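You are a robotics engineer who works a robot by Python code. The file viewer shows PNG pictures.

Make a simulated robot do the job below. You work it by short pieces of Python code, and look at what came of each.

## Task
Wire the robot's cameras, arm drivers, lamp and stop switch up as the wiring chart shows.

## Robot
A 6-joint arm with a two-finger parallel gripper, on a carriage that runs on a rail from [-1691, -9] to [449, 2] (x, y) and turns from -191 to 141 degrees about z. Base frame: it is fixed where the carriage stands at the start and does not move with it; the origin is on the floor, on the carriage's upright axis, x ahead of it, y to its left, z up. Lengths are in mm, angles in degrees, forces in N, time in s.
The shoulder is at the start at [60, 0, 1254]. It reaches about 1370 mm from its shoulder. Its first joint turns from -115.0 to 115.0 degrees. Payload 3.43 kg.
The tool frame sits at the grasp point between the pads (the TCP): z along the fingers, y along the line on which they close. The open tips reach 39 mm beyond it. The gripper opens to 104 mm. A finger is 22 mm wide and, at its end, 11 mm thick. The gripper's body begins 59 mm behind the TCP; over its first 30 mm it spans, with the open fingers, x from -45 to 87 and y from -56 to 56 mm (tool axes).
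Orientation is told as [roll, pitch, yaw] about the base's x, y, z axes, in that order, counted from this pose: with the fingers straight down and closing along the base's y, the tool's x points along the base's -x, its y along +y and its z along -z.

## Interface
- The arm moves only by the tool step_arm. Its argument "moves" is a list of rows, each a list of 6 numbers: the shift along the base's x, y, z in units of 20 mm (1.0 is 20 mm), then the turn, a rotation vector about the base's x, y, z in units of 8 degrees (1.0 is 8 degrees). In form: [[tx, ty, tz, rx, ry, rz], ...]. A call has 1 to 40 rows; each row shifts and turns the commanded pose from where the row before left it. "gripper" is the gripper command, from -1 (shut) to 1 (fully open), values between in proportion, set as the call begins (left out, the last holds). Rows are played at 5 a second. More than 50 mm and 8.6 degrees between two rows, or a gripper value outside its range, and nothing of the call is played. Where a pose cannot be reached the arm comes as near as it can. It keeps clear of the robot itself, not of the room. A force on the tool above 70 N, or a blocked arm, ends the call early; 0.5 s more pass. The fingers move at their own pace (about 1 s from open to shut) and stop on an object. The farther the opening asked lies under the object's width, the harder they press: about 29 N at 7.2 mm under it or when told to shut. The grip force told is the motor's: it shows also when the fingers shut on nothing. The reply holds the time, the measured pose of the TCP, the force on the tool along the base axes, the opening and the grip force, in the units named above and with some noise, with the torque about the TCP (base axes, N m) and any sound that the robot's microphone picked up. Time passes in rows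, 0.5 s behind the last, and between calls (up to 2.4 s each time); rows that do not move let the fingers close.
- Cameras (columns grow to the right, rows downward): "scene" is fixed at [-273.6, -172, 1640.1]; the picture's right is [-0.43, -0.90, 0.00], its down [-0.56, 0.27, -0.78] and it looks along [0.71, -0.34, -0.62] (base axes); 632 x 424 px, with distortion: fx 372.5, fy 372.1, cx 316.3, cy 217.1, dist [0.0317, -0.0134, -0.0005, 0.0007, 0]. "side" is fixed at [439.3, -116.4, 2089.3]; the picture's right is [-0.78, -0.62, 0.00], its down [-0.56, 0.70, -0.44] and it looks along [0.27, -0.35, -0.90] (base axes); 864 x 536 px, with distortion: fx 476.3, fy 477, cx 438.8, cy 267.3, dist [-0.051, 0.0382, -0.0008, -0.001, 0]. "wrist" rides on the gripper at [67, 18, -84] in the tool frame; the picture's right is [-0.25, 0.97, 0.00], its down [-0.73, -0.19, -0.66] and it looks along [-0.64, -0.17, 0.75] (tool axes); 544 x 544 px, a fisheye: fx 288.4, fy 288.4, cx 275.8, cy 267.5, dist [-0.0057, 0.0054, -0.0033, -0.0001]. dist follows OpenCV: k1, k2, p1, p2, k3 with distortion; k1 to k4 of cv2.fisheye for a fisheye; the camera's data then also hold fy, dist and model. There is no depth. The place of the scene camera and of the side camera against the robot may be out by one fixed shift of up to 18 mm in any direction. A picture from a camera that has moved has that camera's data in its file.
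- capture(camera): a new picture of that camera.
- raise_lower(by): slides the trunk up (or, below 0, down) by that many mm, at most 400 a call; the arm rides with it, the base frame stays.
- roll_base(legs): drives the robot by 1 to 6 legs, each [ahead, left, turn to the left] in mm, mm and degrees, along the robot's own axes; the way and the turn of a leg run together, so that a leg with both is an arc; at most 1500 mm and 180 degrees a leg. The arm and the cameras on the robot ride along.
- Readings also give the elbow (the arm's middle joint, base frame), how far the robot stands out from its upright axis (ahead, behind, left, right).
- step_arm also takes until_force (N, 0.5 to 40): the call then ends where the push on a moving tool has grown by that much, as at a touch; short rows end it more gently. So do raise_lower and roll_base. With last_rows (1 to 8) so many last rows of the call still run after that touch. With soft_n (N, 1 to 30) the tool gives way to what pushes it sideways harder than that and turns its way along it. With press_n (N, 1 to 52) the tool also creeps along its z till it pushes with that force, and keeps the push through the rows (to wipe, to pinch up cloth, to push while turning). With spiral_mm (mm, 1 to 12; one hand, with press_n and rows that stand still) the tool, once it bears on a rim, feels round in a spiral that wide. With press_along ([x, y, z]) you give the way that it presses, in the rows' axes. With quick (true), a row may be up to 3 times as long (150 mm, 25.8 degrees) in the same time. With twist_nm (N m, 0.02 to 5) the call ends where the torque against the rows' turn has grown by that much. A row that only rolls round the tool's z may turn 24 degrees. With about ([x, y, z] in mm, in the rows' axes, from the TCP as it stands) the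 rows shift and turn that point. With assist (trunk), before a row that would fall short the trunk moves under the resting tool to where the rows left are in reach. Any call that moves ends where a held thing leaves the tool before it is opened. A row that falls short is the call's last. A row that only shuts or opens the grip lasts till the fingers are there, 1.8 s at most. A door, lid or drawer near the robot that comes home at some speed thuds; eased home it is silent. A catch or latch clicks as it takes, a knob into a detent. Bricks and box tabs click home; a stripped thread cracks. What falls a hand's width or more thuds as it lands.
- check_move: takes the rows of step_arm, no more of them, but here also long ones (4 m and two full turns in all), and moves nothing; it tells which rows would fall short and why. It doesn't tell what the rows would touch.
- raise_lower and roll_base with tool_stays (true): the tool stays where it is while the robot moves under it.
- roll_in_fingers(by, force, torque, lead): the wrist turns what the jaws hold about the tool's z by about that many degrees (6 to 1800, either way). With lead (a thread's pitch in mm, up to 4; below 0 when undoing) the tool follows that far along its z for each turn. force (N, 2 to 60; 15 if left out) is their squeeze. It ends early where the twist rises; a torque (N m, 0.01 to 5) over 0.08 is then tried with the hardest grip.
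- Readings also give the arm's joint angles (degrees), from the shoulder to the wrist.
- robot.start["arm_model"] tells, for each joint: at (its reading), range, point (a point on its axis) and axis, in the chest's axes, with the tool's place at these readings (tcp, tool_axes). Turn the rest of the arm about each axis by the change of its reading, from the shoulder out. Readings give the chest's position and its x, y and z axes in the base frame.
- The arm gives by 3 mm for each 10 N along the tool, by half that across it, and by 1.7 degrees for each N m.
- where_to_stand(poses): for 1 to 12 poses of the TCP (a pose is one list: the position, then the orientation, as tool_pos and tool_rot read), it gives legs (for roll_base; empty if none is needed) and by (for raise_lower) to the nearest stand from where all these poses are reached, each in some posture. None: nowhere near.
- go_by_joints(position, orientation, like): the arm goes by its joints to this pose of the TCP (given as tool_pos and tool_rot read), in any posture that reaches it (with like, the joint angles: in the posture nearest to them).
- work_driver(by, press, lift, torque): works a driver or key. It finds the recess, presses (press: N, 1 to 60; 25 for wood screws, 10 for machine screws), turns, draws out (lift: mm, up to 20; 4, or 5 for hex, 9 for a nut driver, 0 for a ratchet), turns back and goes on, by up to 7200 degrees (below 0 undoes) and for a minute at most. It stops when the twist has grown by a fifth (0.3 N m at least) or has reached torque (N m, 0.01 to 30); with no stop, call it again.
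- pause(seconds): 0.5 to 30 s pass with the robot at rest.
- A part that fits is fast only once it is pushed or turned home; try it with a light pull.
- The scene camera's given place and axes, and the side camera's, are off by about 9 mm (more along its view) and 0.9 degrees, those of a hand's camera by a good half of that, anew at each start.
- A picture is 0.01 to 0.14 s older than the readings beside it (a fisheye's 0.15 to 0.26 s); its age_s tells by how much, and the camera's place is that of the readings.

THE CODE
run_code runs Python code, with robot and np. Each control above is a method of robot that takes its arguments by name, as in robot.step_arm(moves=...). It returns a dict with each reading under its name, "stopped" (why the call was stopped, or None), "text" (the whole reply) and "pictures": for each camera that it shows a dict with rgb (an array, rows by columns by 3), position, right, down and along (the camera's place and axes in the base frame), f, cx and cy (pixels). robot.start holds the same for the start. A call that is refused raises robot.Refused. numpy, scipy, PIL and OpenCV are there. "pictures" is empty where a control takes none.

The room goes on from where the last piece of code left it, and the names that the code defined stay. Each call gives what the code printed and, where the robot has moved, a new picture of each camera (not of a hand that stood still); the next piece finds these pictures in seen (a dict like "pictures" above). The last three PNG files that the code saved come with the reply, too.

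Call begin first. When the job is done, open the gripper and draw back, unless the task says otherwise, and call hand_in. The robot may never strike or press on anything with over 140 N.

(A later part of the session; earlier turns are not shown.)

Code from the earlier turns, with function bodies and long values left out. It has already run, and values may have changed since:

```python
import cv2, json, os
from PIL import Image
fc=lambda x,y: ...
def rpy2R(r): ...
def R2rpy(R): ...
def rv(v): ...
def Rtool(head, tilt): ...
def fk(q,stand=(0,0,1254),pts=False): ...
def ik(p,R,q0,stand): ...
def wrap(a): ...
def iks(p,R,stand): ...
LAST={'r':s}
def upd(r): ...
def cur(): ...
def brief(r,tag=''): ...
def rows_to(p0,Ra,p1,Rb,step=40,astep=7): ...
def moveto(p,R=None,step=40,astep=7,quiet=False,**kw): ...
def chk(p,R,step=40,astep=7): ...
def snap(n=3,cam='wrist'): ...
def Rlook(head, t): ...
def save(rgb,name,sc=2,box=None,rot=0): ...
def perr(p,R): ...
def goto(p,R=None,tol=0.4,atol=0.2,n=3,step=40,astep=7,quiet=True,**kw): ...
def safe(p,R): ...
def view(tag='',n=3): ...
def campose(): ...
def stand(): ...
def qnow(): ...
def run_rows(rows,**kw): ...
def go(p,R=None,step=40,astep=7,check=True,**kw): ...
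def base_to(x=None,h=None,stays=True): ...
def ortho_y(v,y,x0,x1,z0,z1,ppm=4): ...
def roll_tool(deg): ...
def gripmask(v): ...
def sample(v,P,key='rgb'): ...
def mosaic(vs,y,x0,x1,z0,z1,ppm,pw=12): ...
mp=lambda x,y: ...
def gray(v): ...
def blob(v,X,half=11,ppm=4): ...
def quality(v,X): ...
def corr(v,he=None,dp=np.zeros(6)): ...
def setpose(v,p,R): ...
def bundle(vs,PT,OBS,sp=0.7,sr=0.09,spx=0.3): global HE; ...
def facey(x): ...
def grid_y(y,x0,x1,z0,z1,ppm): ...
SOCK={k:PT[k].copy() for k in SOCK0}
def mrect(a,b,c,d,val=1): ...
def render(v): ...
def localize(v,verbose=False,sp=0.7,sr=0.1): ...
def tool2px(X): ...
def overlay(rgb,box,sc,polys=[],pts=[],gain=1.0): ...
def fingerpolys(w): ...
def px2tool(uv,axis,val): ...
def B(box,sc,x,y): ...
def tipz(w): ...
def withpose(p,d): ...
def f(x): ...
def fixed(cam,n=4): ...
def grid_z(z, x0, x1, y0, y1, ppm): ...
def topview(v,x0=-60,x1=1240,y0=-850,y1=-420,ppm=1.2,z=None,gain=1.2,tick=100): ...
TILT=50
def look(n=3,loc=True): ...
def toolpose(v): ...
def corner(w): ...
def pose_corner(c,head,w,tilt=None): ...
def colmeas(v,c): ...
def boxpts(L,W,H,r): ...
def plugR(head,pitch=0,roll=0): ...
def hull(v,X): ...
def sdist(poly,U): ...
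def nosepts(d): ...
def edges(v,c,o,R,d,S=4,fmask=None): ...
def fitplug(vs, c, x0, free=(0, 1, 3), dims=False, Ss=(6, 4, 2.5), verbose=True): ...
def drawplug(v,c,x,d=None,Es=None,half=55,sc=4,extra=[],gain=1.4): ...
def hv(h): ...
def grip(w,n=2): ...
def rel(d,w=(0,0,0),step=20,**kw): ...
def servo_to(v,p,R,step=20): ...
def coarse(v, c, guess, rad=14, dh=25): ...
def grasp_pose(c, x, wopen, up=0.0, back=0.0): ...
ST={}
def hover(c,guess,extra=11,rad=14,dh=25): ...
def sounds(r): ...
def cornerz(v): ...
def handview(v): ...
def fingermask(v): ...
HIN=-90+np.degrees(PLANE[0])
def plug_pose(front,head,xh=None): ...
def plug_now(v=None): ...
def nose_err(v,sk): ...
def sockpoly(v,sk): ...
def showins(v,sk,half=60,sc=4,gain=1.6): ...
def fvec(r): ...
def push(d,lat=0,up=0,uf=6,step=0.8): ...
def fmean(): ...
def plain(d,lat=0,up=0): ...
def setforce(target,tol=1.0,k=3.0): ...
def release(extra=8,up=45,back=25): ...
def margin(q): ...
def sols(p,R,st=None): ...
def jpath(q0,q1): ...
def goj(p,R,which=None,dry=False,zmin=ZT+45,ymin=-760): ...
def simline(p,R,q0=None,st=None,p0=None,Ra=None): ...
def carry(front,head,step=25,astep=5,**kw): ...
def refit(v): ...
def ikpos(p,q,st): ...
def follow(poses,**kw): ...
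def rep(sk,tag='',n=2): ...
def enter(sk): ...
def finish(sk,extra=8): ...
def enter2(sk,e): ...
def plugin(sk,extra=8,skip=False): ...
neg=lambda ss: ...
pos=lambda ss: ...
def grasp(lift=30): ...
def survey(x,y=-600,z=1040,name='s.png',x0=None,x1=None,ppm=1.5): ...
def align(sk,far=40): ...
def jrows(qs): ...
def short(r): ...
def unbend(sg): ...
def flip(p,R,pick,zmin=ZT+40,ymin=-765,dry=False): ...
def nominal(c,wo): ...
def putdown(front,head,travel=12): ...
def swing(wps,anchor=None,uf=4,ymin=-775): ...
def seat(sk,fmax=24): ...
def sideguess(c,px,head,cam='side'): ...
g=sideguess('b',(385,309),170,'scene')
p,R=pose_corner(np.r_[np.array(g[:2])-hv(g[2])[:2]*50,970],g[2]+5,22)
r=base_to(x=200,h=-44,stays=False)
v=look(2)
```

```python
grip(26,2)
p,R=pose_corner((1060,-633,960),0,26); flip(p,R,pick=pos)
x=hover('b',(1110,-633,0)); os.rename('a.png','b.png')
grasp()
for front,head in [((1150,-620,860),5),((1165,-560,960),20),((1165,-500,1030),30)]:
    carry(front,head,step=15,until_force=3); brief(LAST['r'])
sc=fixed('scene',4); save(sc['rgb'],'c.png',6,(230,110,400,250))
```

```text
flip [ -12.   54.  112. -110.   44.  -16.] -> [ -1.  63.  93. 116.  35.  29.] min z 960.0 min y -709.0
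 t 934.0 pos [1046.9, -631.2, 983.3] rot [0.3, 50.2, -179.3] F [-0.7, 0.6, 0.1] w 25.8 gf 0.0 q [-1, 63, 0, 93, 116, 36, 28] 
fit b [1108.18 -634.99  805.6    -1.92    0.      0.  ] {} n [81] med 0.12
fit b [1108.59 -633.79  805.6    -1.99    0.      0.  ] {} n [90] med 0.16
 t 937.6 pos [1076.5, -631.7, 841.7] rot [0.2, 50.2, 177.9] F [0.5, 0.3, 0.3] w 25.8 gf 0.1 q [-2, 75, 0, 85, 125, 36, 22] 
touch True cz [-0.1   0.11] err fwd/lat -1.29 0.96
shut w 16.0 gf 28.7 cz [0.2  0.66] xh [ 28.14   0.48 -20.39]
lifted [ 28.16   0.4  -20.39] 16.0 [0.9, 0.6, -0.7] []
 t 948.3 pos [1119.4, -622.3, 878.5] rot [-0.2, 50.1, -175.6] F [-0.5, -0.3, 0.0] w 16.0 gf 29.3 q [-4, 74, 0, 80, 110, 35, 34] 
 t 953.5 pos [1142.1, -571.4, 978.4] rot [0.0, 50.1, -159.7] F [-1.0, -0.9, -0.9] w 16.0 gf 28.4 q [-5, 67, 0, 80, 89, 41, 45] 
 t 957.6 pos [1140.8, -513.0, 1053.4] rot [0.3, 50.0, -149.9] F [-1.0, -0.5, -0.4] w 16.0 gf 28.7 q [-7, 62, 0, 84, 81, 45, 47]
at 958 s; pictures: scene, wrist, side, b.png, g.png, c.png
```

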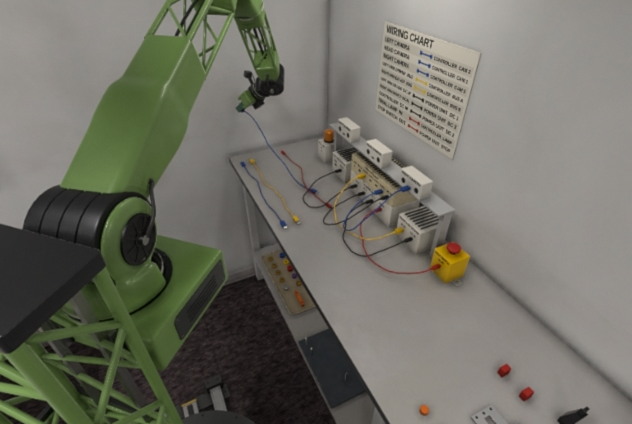

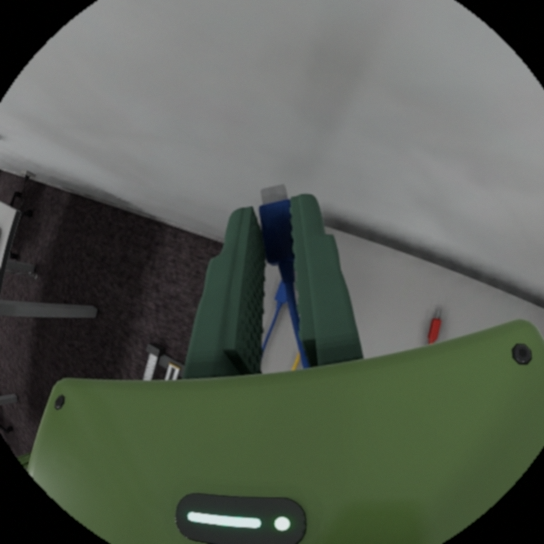

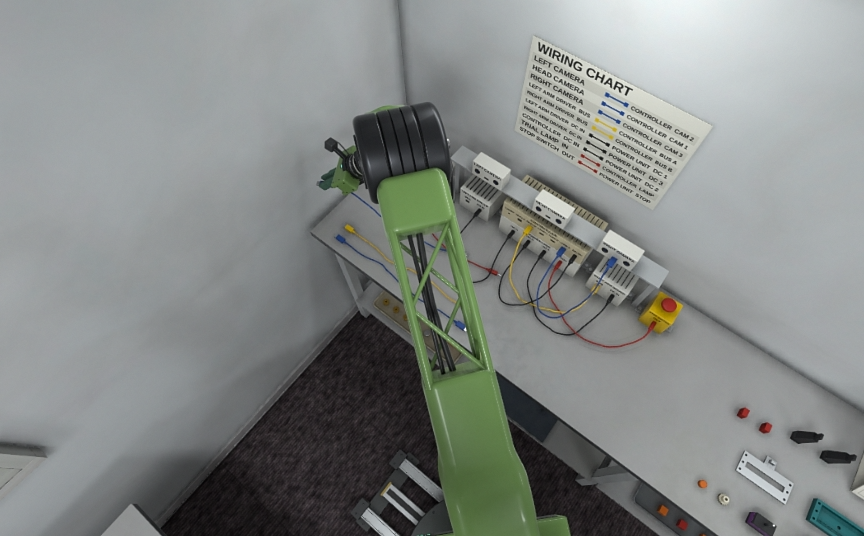

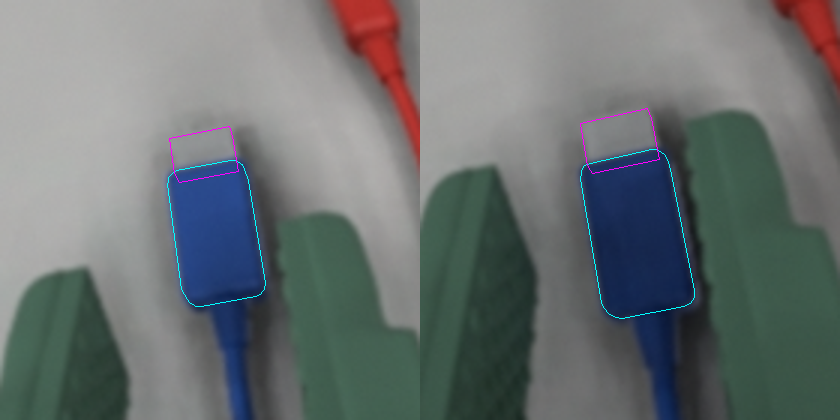

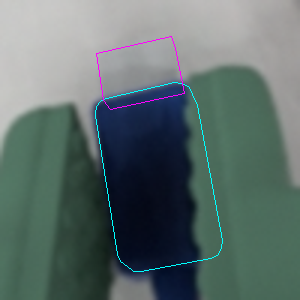

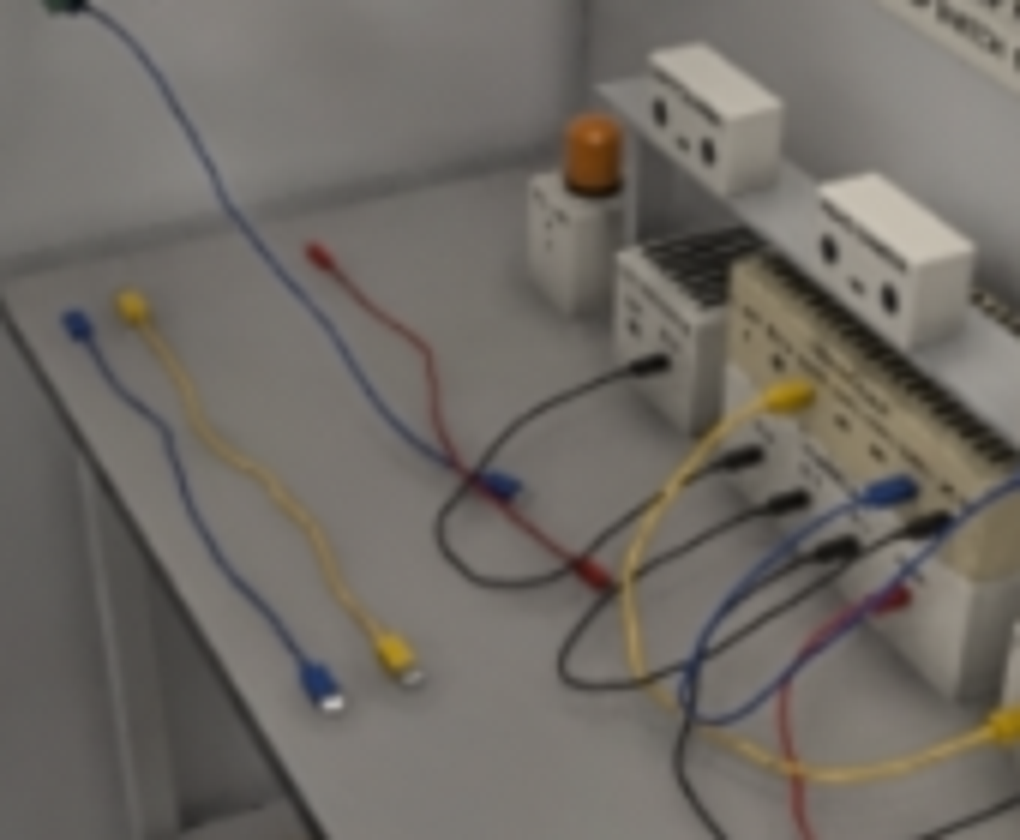

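```python
carry((1168,-440,1055),38,step=12,until_force=3); brief(LAST['r'])
carry((1168,-385,1060),42,step=12,until_force=3); brief(LAST['r'])
sc=fixed('scene',4); save(sc['rgb'],'c.png',6,(230,110,400,250))
```

```text
t 960.6 pos [1143.9, -456.7, 1074.2] rot [-0.5, 50.1, -142.2] F [0.0, 0.0, -1.4] w 16.0 gf 29.0 q [-10, 60, 0, 85, 76, 49, 47] 
 t 963.3 pos [1147.4, -406.1, 1081.6] rot [-0.3, 50.0, -138.1] F [0.4, 1.3, 0.4] w 16.0 gf 29.1 q [-12, 59, 0, 87, 76, 49, 45]
at 964 s; pictures: scene, wrist, side, c.png
```

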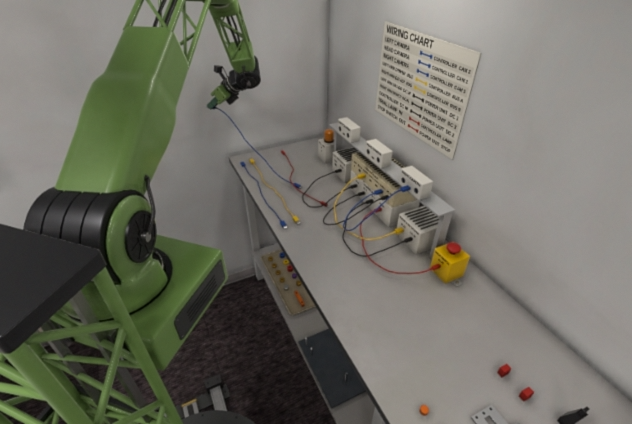

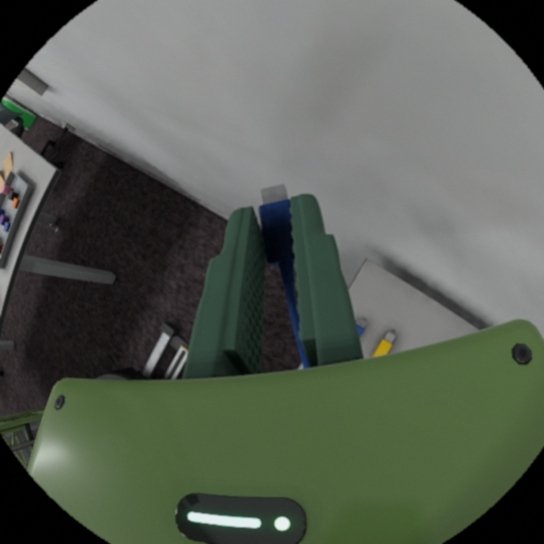

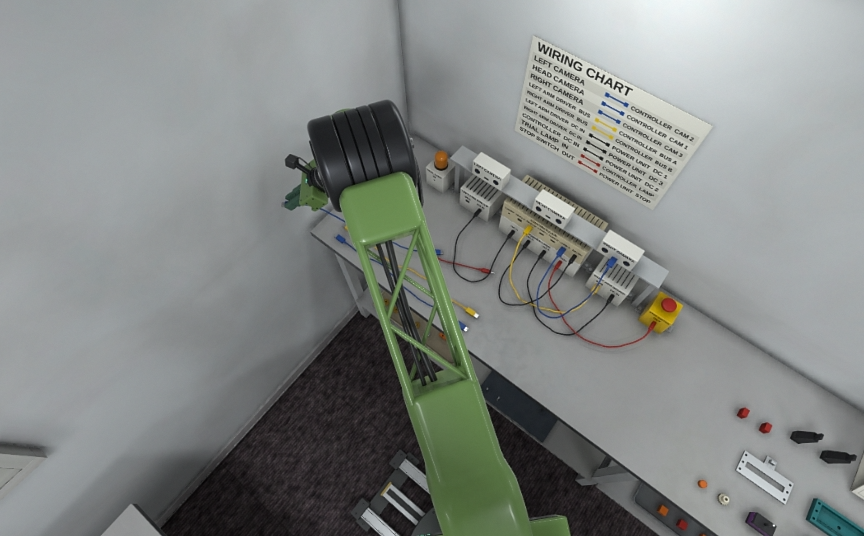

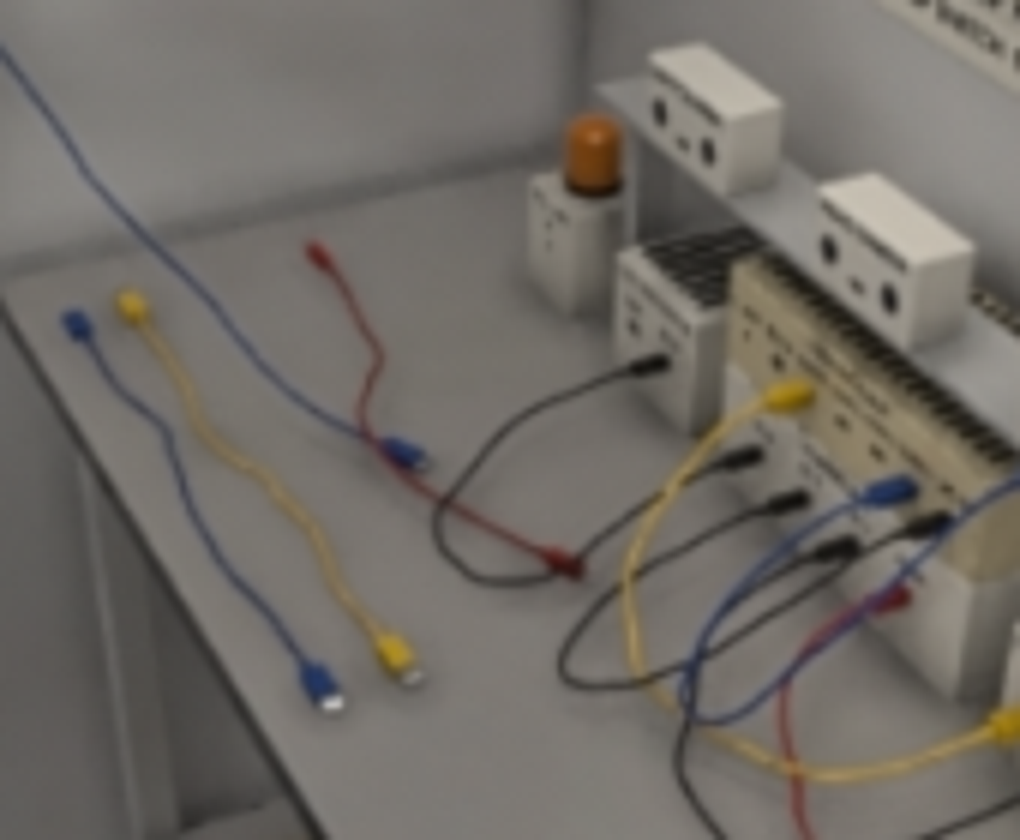

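```python
carry((1140,-470,1135),36,step=12,until_force=3); brief(LAST['r'])
carry((1090,-520,1195),32,step=12,until_force=3); brief(LAST['r'])
sc=fixed('scene',4); a=overlay(sc['rgb'],(230,100,380,240),4.5,gain=1.2)
carry((1060,-535,1235),30,step=8,until_force=3); brief(LAST['r']); print(LAST['r']['elbow'])
sc=fixed('scene',4); Image.fromarray(np.hstack([a,overlay(sc['rgb'],(230,100,380,240),4.5,gain=1.2)])).save('c.png')
```

```text
t 968.6 pos [1117.6, -485.6, 1154.5] rot [0.7, 50.0, -143.5] F [0.6, 0.5, 0.1] w 16.0 gf 29.6 q [-8, 54, 0, 87, 73, 50, 51] 
 t 973.4 pos [1066.5, -535.3, 1216.9] rot [0.1, 50.0, -147.9] F [0.1, 0.2, -0.8] w 16.0 gf 28.9 q [-3, 49, 0, 89, 71, 51, 55] 
 t 975.8 pos [1036.6, -550.1, 1254.3] rot [-0.5, 49.8, -150.4] F [-0.6, -0.6, 0.3] w 16.0 gf 28.9 q [-1, 46, 0, 91, 70, 51, 57] 
[639.5, -398.1, 1698.9]
at 976 s; pictures: scene, wrist, side, c.png
```

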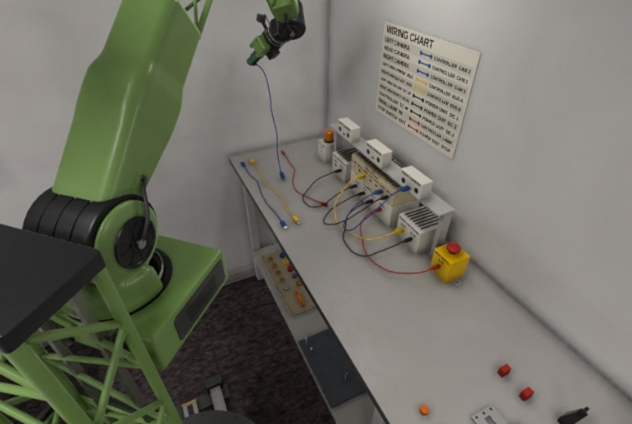

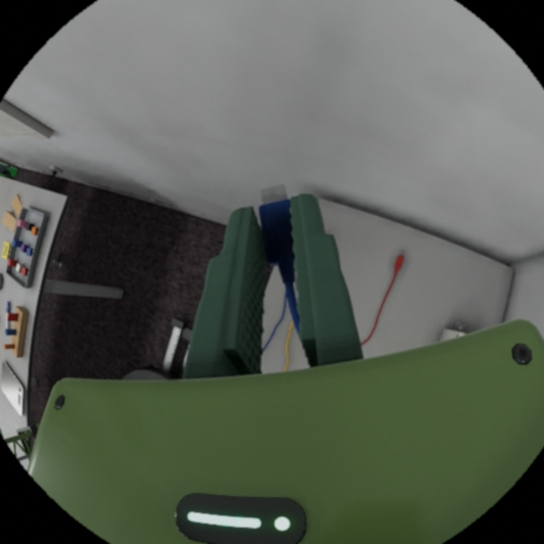

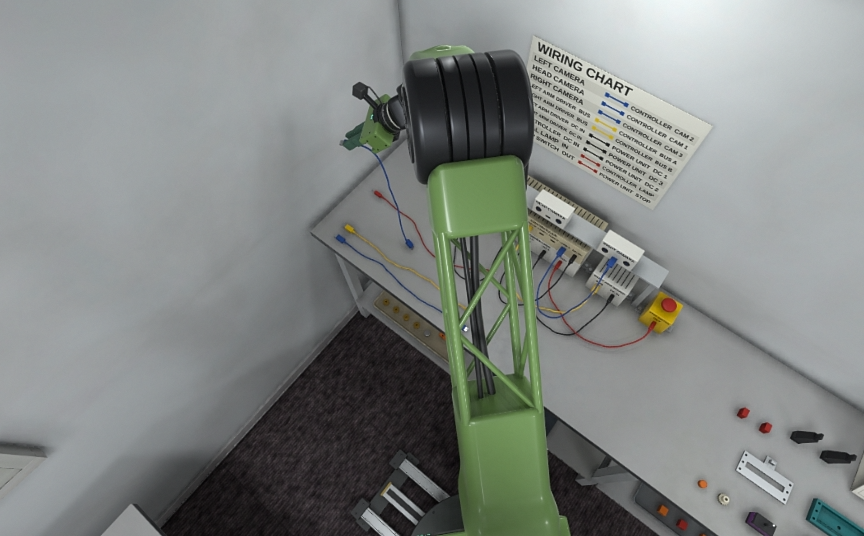

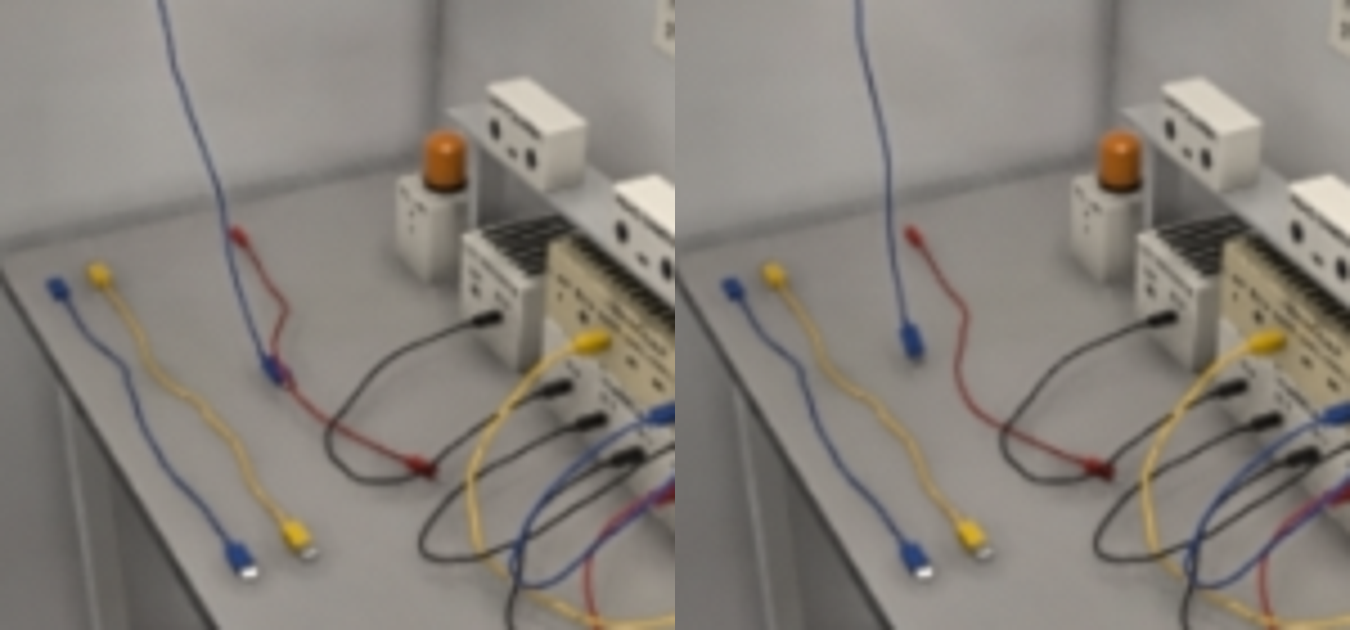

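```python
carry((1040,-510,1290),15,step=10,astep=3); brief(LAST['r']); print(LAST['r']['elbow'])
r=base_to(x=-220,h=-44,stays=False); brief(r); print(stand(),sounds(r))
carry((400,-510,1290),0,step=12,astep=3); r=upd(robot.pause(seconds=3)); brief(r); print(r['elbow'])
v=look(3,False); refit(v)
```

```text
t 979.8 pos [1012.7, -516.7, 1309.4] rot [-0.1, 50.2, -165.5] F [-0.1, -0.2, -1.1] w 16.0 gf 29.5 q [-3, 38, 0, 102, 83, 40, 56] 
[601.1, -339.9, 1767.3]
 t 982.6 pos [585.0, -512.2, 1308.6] rot [-0.1, 50.1, -164.9] F [0.5, 0.1, -0.4] w 16.0 gf 28.4 q [-3, 38, 0, 102, 83, 40, 56] 
(-223.6, np.float64(-43.440020929708396), 1253.7) []
 t 990.2 pos [371.9, -512.6, 1309.5] rot [-0.3, 50.0, 179.7] F [0.1, 0.5, -1.9] w 16.0 gf 28.8 q [7, 28, 0, 126, 105, 38, 34] 
[54.5, -325.5, 1841.2]
in hand [0.2  0.64] w 16.0
at 991 s; pictures: scene, wrist, side
```

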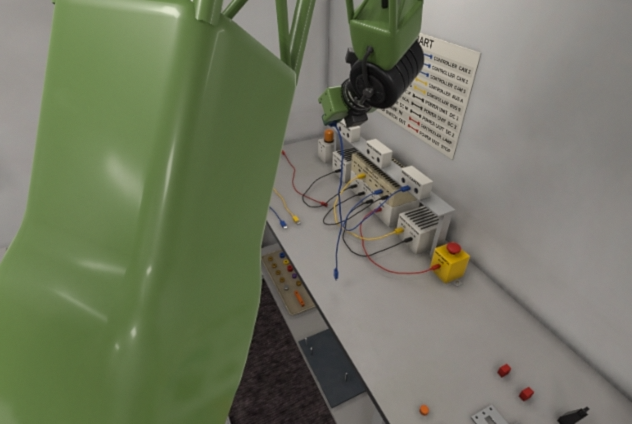

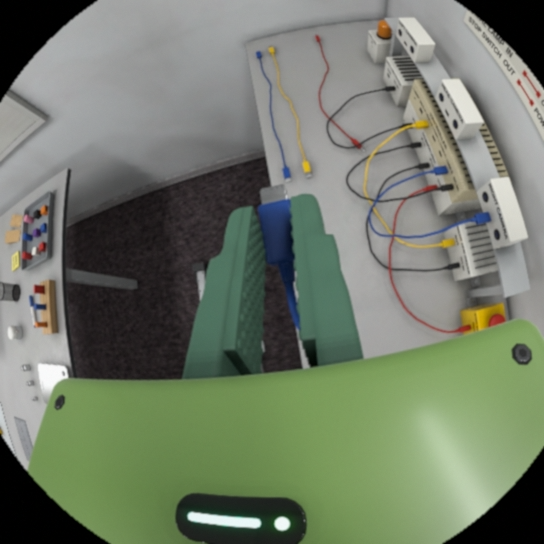

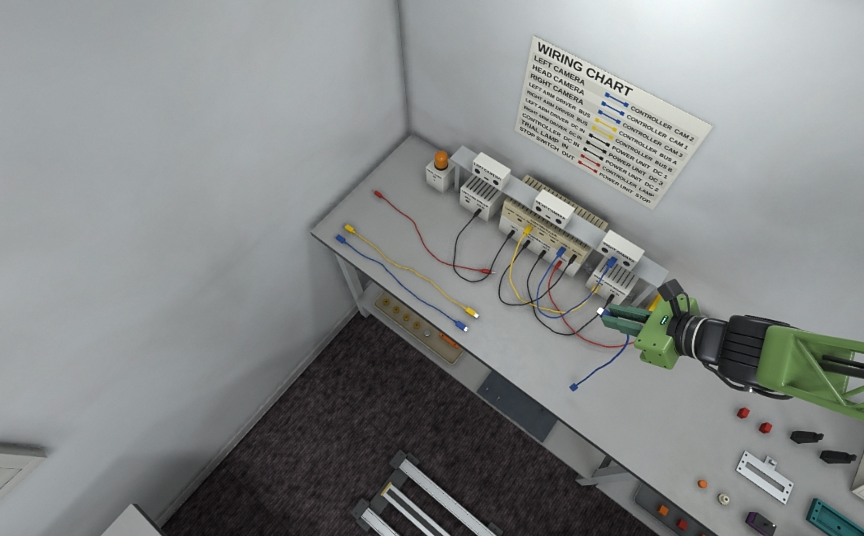

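```python
carry((300,-512,1290),0,step=8); r=upd(robot.pause(seconds=3)); brief(r)
for front in [(305,-512,1245),(350,-512,1215),(430,-514,1180),(510,-517,1125),(580,-525,1050),(630,-545,975)]:
    carry(front,0,step=10)
brief(LAST['r']); print(sounds(LAST['r']))
sc=fixed('scene',4); save(sc['rgb'],'c.png',6,(290,190,450,340))
```

```text
t 997.8 pos [270.9, -509.8, 1311.4] rot [-0.3, 50.0, 179.7] F [-0.6, 1.3, -1.1] w 16.0 gf 28.9 q [15, 25, 0, 133, 101, 42, 29] 
 t 1012.2 pos [598.8, -544.2, 994.4] rot [0.5, 50.3, -179.3] F [0.3, 0.4, 0.3] w 16.0 gf 29.2 q [-4, 60, 0, 104, 129, 38, 16] 
[]
at 1012 s; pictures: scene, wrist, side, c.png
```

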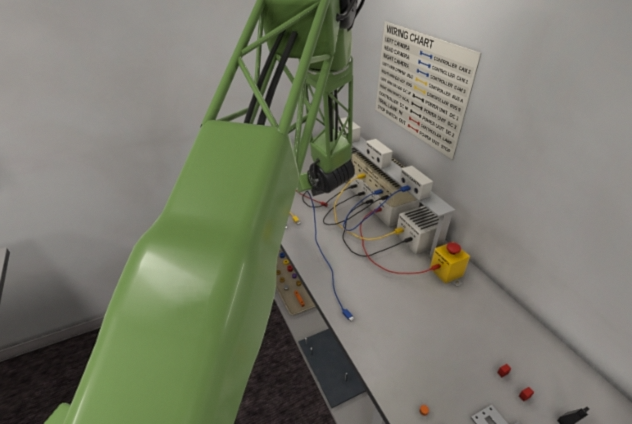

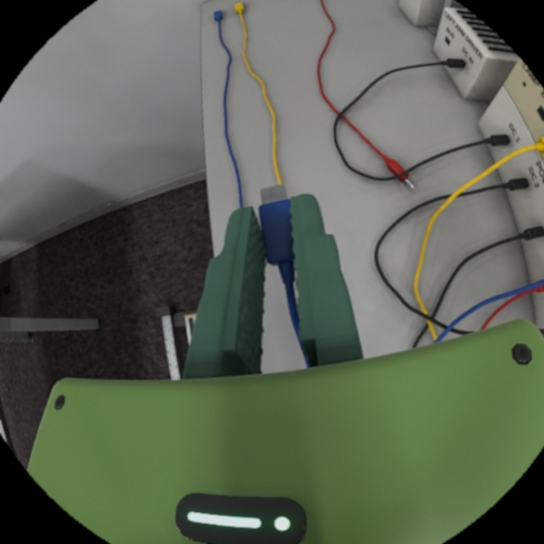

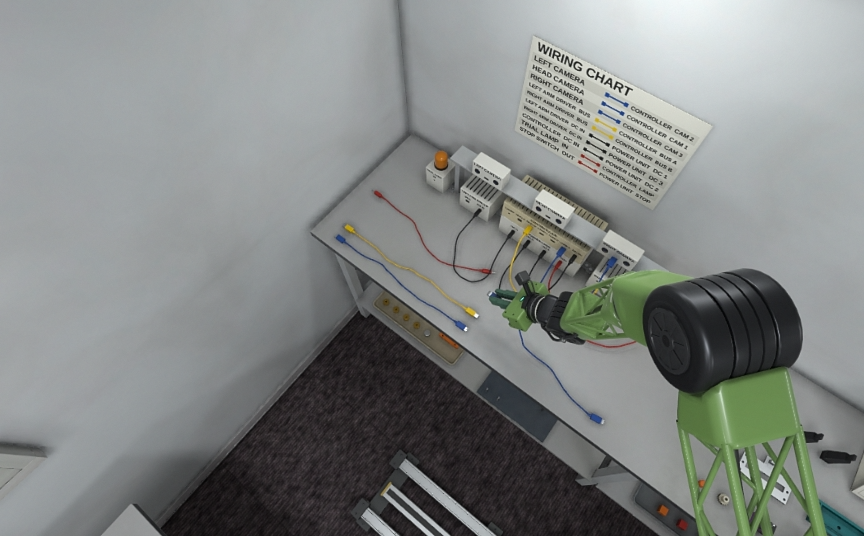

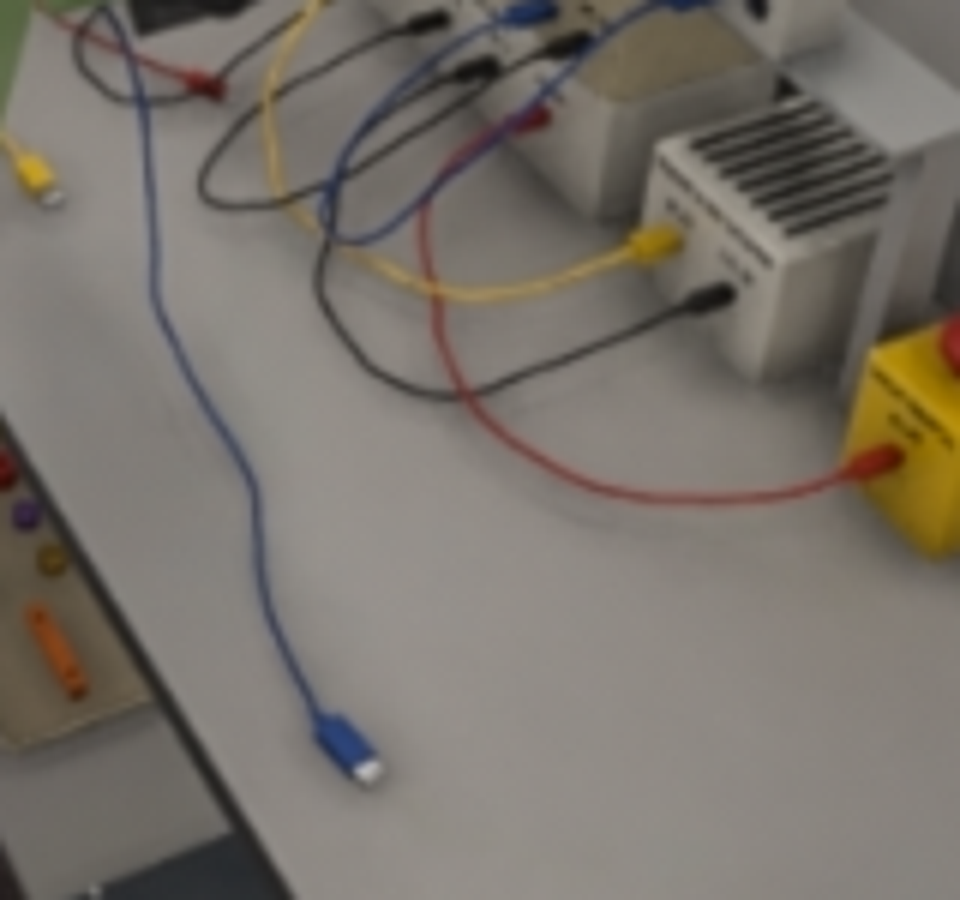

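```python
carry((640,-600,965),0)
p,R=plug_pose((634,-715,955),-88); flip(p,R,pick=neg)
align('CAM1'); plugin('CAM1',extra=7)
```

```text
flip [ -2.  62.  96. 121.  36.  24.] -> [-13.  67.  80.  90. -40. 135.] min z 951.0 min y -744.0
unbend t 1017.0 pos [579.1, -662.6, 974.5] rot [8.6, 24.9, 143.5] F [-0.4, -0.4, 0.4] w 16.0 gf 28.6 q [-6, 61, 0, 90, 116, -9, 62] 
 t 1019.7 pos [631.7, -688.8, 974.0] rot [0.4, 49.7, 92.3] F [0.3, -0.4, 0.3] w 16.0 gf 29.3 q [-13, 68, 0, 80, 90, -40, 135] 
in hand [-0.13  0.58] w 16.0
aligned 66 [-4.36 -0.58 -0.15] [-0.02  0.18 -0.04] [ 0.1 -0.2 -0.2]
near e [-0.98 -0.31 -0.21] F [-0.2 -0.6 -0.7] n 59 
enter e [ 1.33  0.25 -0.23] F [-2.8 -1.2 -0.6] n 57 
seat e [ 2.79  0.07 -0.24] F [-8.1 -1.7 -0.5] n 56 
seat e [ 3.74  0.07 -0.24] F [-11.4  -2.1  -0.4] n 59 
seat e [ 5.98  0.02 -0.24] F [-8.1 -0.5  0. ] n 52 
seat e [ 8.23  0.06 -0.24] F [-8.6 -1.3 -0.5] n 54  heard: snap
seat e [ 8.25  0.07 -0.25] F [-12.1  -2.6   1.1] n 54 
body gap -0.25 ['heard: snap']
pull e [ 8.23  0.06 -0.19] F [3.2 2.3 1.4] n 53 
open 22.7 [-0.61 -0.9   0.3 ] []
[0.3 0.1 0.4] []
CAM1 left with gap 0.2 lat 0.35 head 0.2
at 1051 s; pictures: scene, wrist, side, a.png
```

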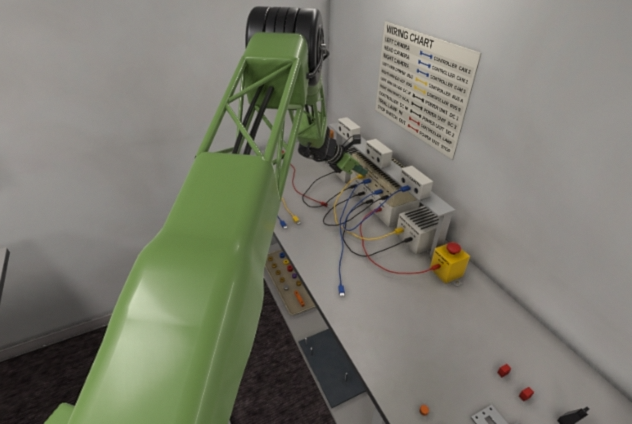

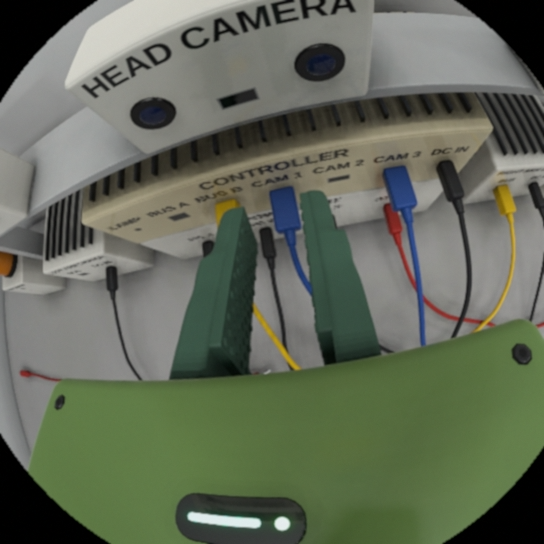

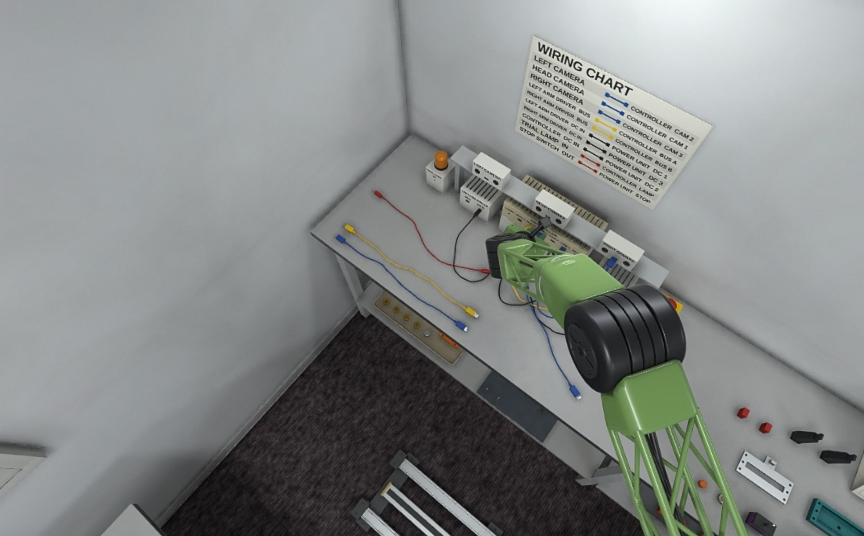

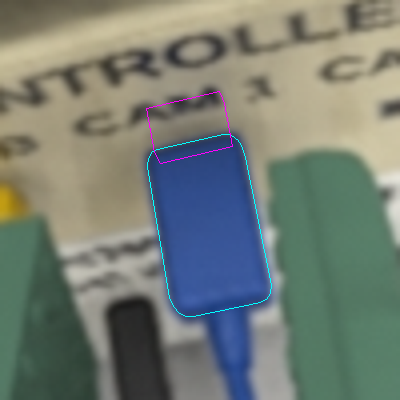

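```python
go([630,-680,1020]); go([470,-600,1090])
r=base_to(x=200,h=-44,stays=False); brief(r); print(stand())
go([830,-600,1000],Rtool(-90,TILT)); v=look(3)
save(v['rgb'][120:380,280:544]*1.3,'c.png',4)
```

```text
t 1056.9 pos [900.0, -597.2, 1088.9] rot [-0.4, 50.2, 90.1] F [-0.8, 0.1, -0.3] w 22.7 gf 0.0 q [-12, 52, 0, 110, 75, -43, 156] 
(203.3, np.float64(-43.383323994502334), 1255.1)
at 1059 s; pictures: scene, wrist, side, c.png
```

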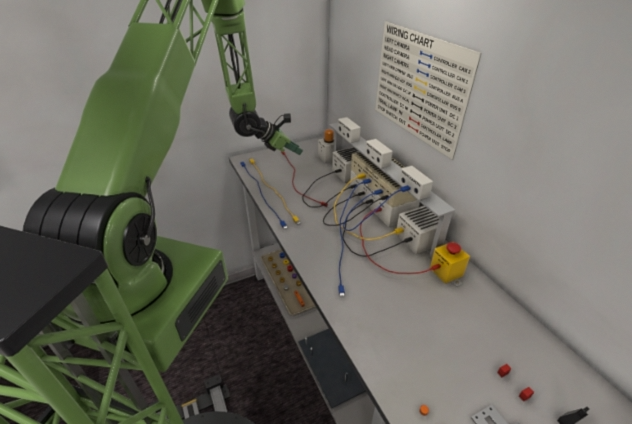

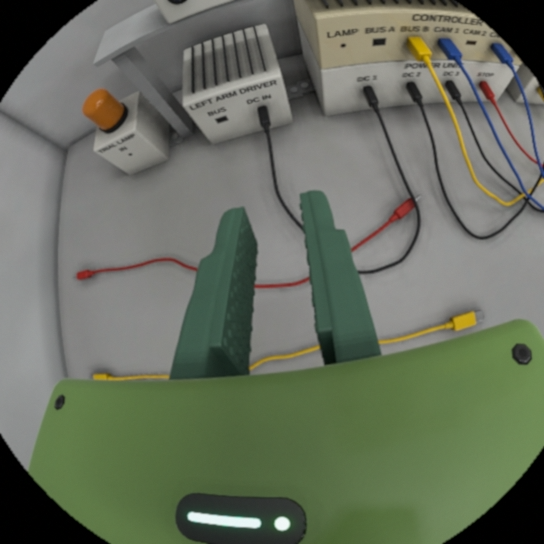

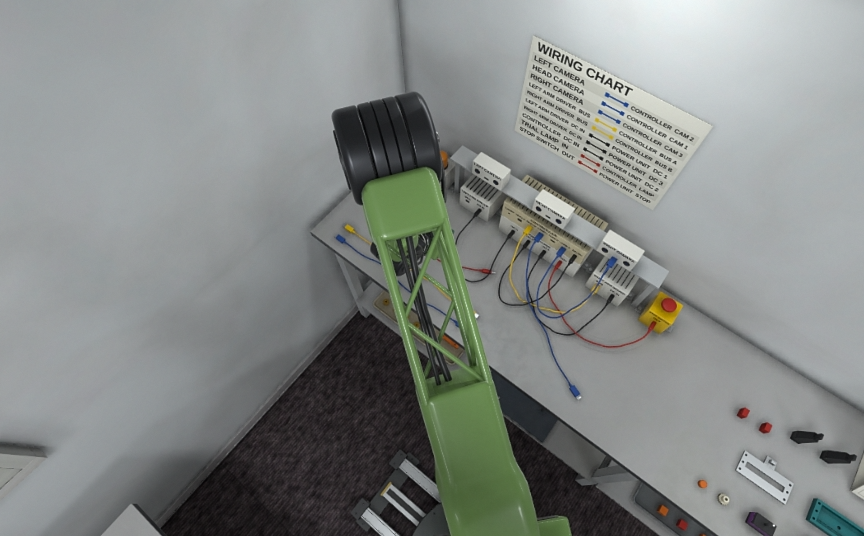

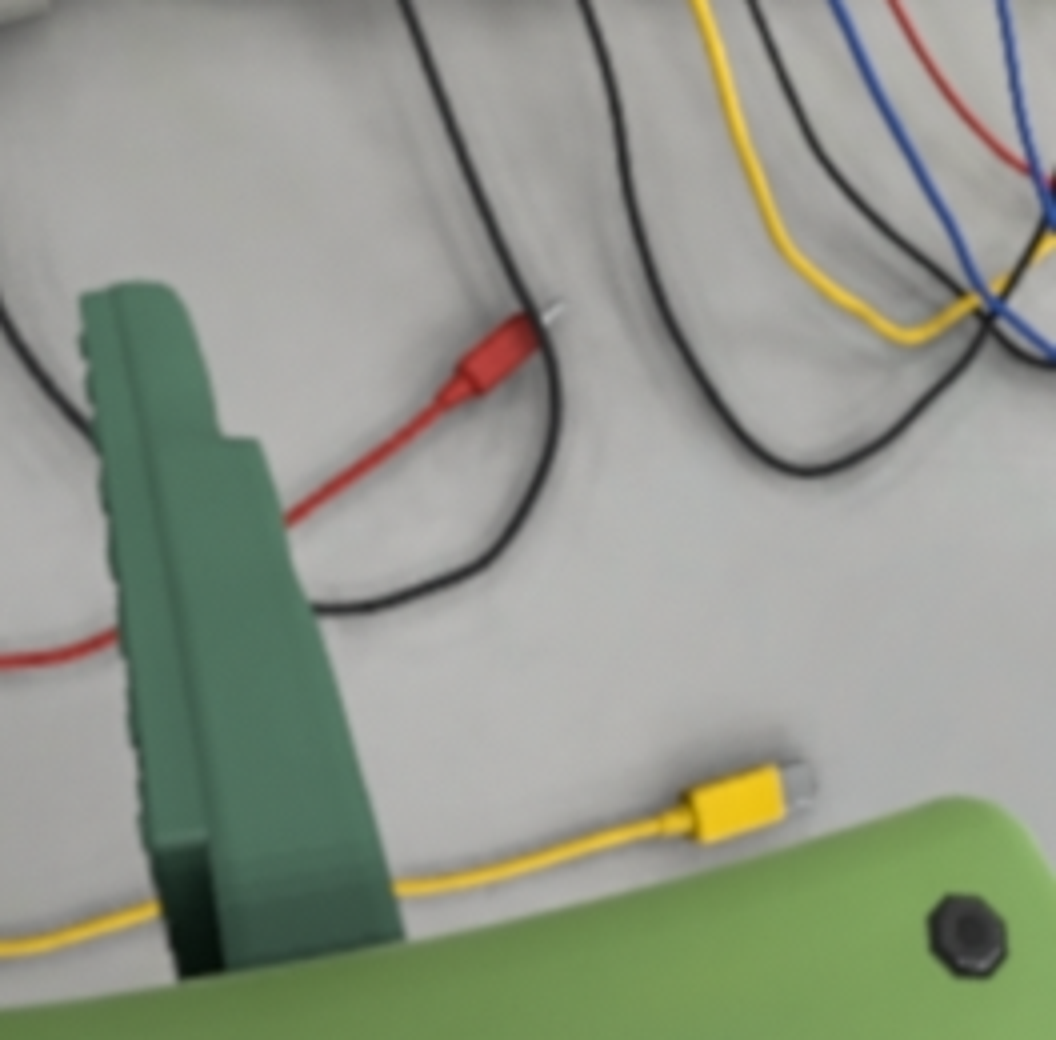

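```python
p,R=pose_corner((740,-535,960),183,26); flip(p,R,pick=pos)
x=hover('y',(657,-534,181)); os.rename('a.png','b.png')
grasp()
swing([((670,-570,930),200),((700,-660,950),245),((708,-720,940),268)])
align('BUS_A'); plugin('BUS_A',extra=7)
```

```text
flip [ -9.  57. 116.  61. -46. 172.] -> [ -7.  62.  99. -32.  66. -13.] min z 947.0 min y -658.0
unbend t 1064.2 pos [781.6, -528.5, 987.6] rot [-0.2, 5.6, -170.9] F [0.2, -0.1, 0.0] w 22.7 gf 0.0 q [0, 52, 0, 116, 28, 10, 100] 
 t 1071.5 pos [749.4, -535.7, 984.1] rot [0.6, 50.1, 3.6] F [-1.3, -0.3, -0.1] w 22.7 gf 0.2 q [-7, 62, 0, 99, -32, 66, -14] 
fit y [ 657.96 -533.41  807.25  182.95    0.      0.  ] {} n [86] med 0.38
fit y [ 657.11 -534.04  807.25  182.21    0.      0.  ] {} n [92] med 0.38
 t 1074.7 pos [691.2, -532.2, 841.5] rot [0.3, 50.2, 3.1] F [-0.6, -0.2, 0.8] w 25.3 gf 0.0 q [-5, 72, 0, 101, -38, 56, -6] 
touch True cz [-0.29 -0.71] err fwd/lat -0.42 0.69
shut w 14.9 gf 28.4 cz [-0.35 -0.77] xh [ 27.41  -0.   -18.44]
lifted [ 27.41  -0.17 -18.44] 14.9 [-0.2, -0.1, 0.7] []
[ 670 -570  930] 200 q [ -6.  62. 107. -51.  56. -10.] F [-0.3, -0.1, -0.3]
[ 700 -660  950] 245 q [  -4.   60.  117. -102.   49.   -4.] F [-0.1, 0.7, -0.2]
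[ 708 -720  940] 268 q [   3.   60.  119. -134.   50.   -1.] F [0.3, -0.6, 0.8]
in hand [-0.05 -0.11] w 15.2
aligned 63 [-5.09 -0.25 -0.33] [-0.31 -0.13 -0.16] [ 0.1 -0.5  0.5]
near e [-1.77  0.39  0.53] F [ 0.   0.2 -0.2] n 60 
near e [-0.9  -0.02  0.14] F [ 0.6 -0.  -0.2] n 61 
enter e [ 1.45  0.23 -0.02] F [-3.1 -0.3 -0.1] n 60 
seat e [ 3.55  0.26 -0.03] F [-2.9 -1.4 -0.1] n 56 
seat e [ 5.08  0.1  -0.03] F [-7.   2.1 -0.2] n 58 
seat e [ 6.38  0.13 -0.08] F [-12.3  -1.    1.7] n 55 
seat e [ 9.4   0.21 -0.11] F [-10.8  -2.6   2.2] n 53  heard: snap
seat e [10.71  0.22 -0.06] F [-10.4  -0.8   0. ] n 50 
seat e [10.82  0.23 -0.09] F [-16.   -1.8  -0.8] n 54 
body gap 0.18 ['heard: snap']
pull e [10.76  0.22 -0.02] F [ 2.3 -1.6  0.9] n 52 
open 22.1 [ 0.   0.2 -1. ] []
[ 1.1   0.69 -0.1 ] []
BUS_A left with gap 0.68 lat 0.58 head 2.0
at 1128 s; pictures: scene, wrist, side, b.png, g.png, a.png
```

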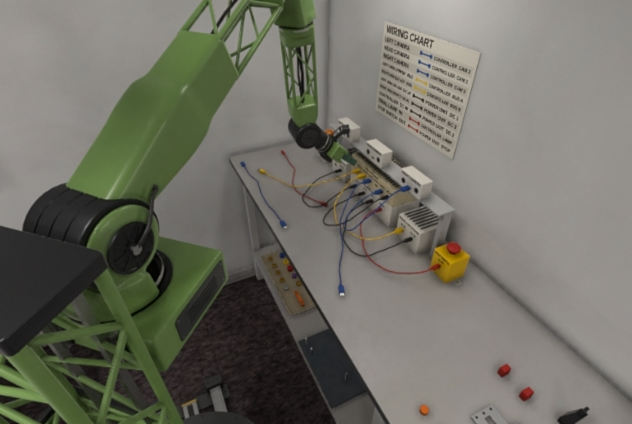

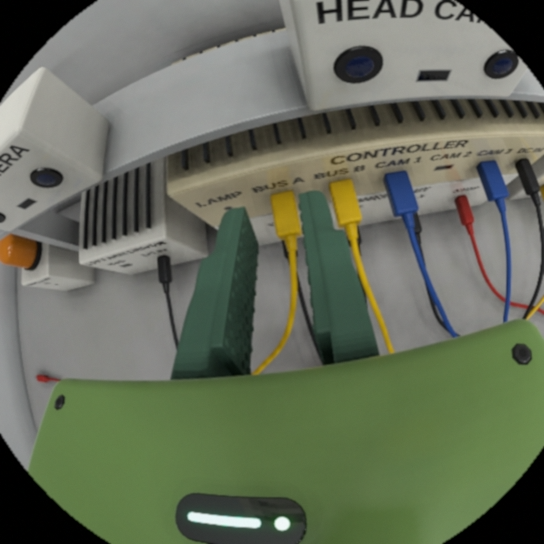

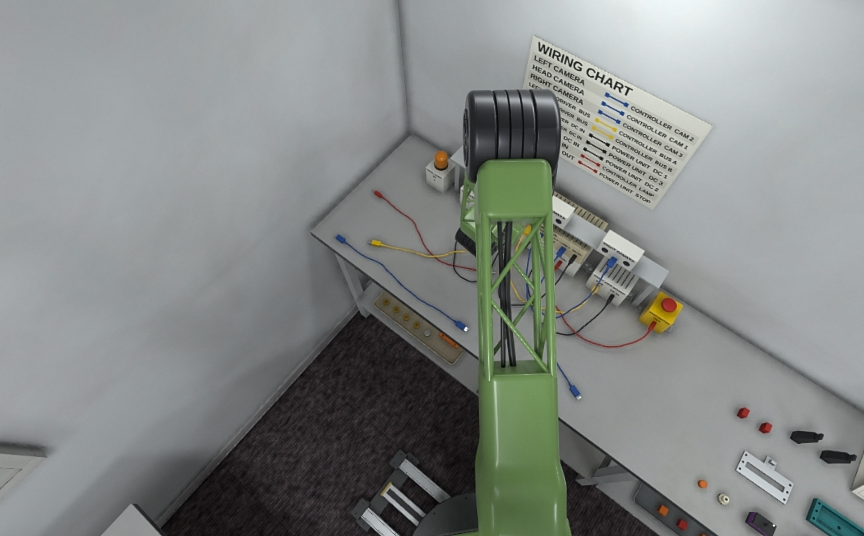

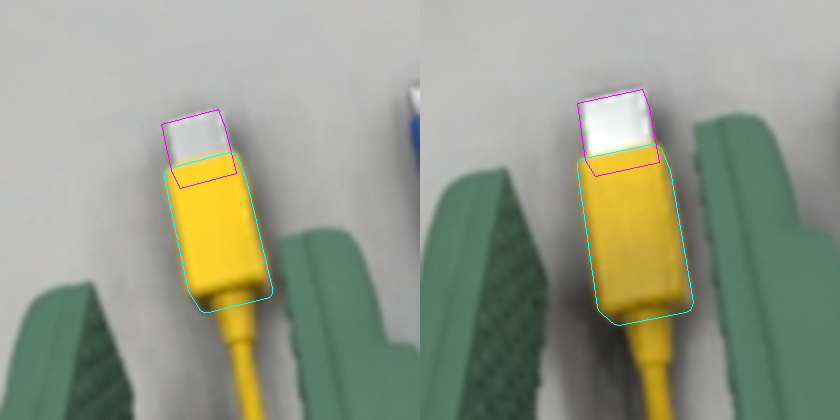

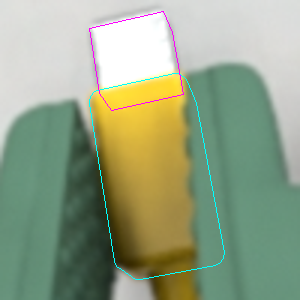

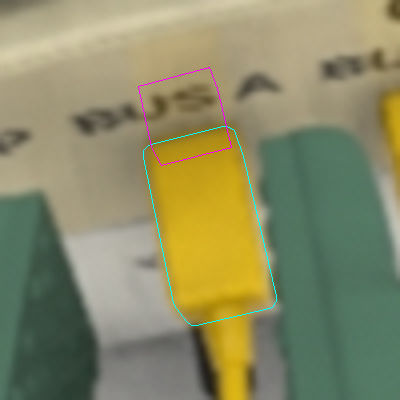

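```python
g=sideguess('y',(376,243),25)
go([720,-680,1010]); go([850,-580,1010])
for nm,(p,R) in {'pick':pose_corner((g[0]-17,g[1]-8,802),g[2],26),'LD_BUS':plug_pose(SOCK['LD_BUS'],HIN)}.items(): print(nm,[np.round(q) for q in sols(p,R)])
p,R=pose_corner(np.r_[np.array(g[:2])-hv(g[2])[:2]*50,960],g[2],26); flip(p,R,pick=pos)
x=hover('y',g); os.rename('a.png','b.png')
grasp()
```

```text
guess [1044.11 -528.51   28.  ]
pick [array([-1., 75., 89., 95., 47., 21.]), array([  -1.,   75.,   89.,  -85.,  -47., -159.])]
LD_BUS [array([  -2.,   72.,   90., -117.,   39.,  -22.]), array([ -2.,  72.,  90.,  63., -39., 158.])]
flip [ -12.   56.  116. -116.   46.  -10.] -> [ 1. 62. 96. 88. 47. 28.] min z 960.0 min y -663.0
 t 1141.6 pos [990.6, -559.5, 982.3] rot [0.0, 49.8, -151.8] F [0.4, -0.5, -0.1] w 22.1 gf 0.1 q [2, 62, 0, 96, 88, 47, 28] 
fit y [1041.24 -527.63  807.25   24.74    0.      0.  ] {} n [87] med 0.41
fit y [1040.89 -527.67  807.25   25.08    0.      0.  ] {} n [89] med 0.35
 t 1144.8 pos [1010.3, -540.0, 843.7] rot [-0.7, 50.3, -155.4] F [0.6, 0.2, 0.6] w 26.0 gf 0.0 q [-1, 73, 0, 92, 99, 46, 20] 
touch True cz [ 0.33 -0.79] err fwd/lat 2.05 1.52
shut w 15.2 gf 29.2 cz [-0.51  0.31] xh [ 27.15   0.25 -18.56]
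lifted [ 27.16   0.18 -18.56] 15.2 [-0.2, -0.2, 0.1] []
at 1153 s; pictures: scene, wrist, side, b.png, g.png
```

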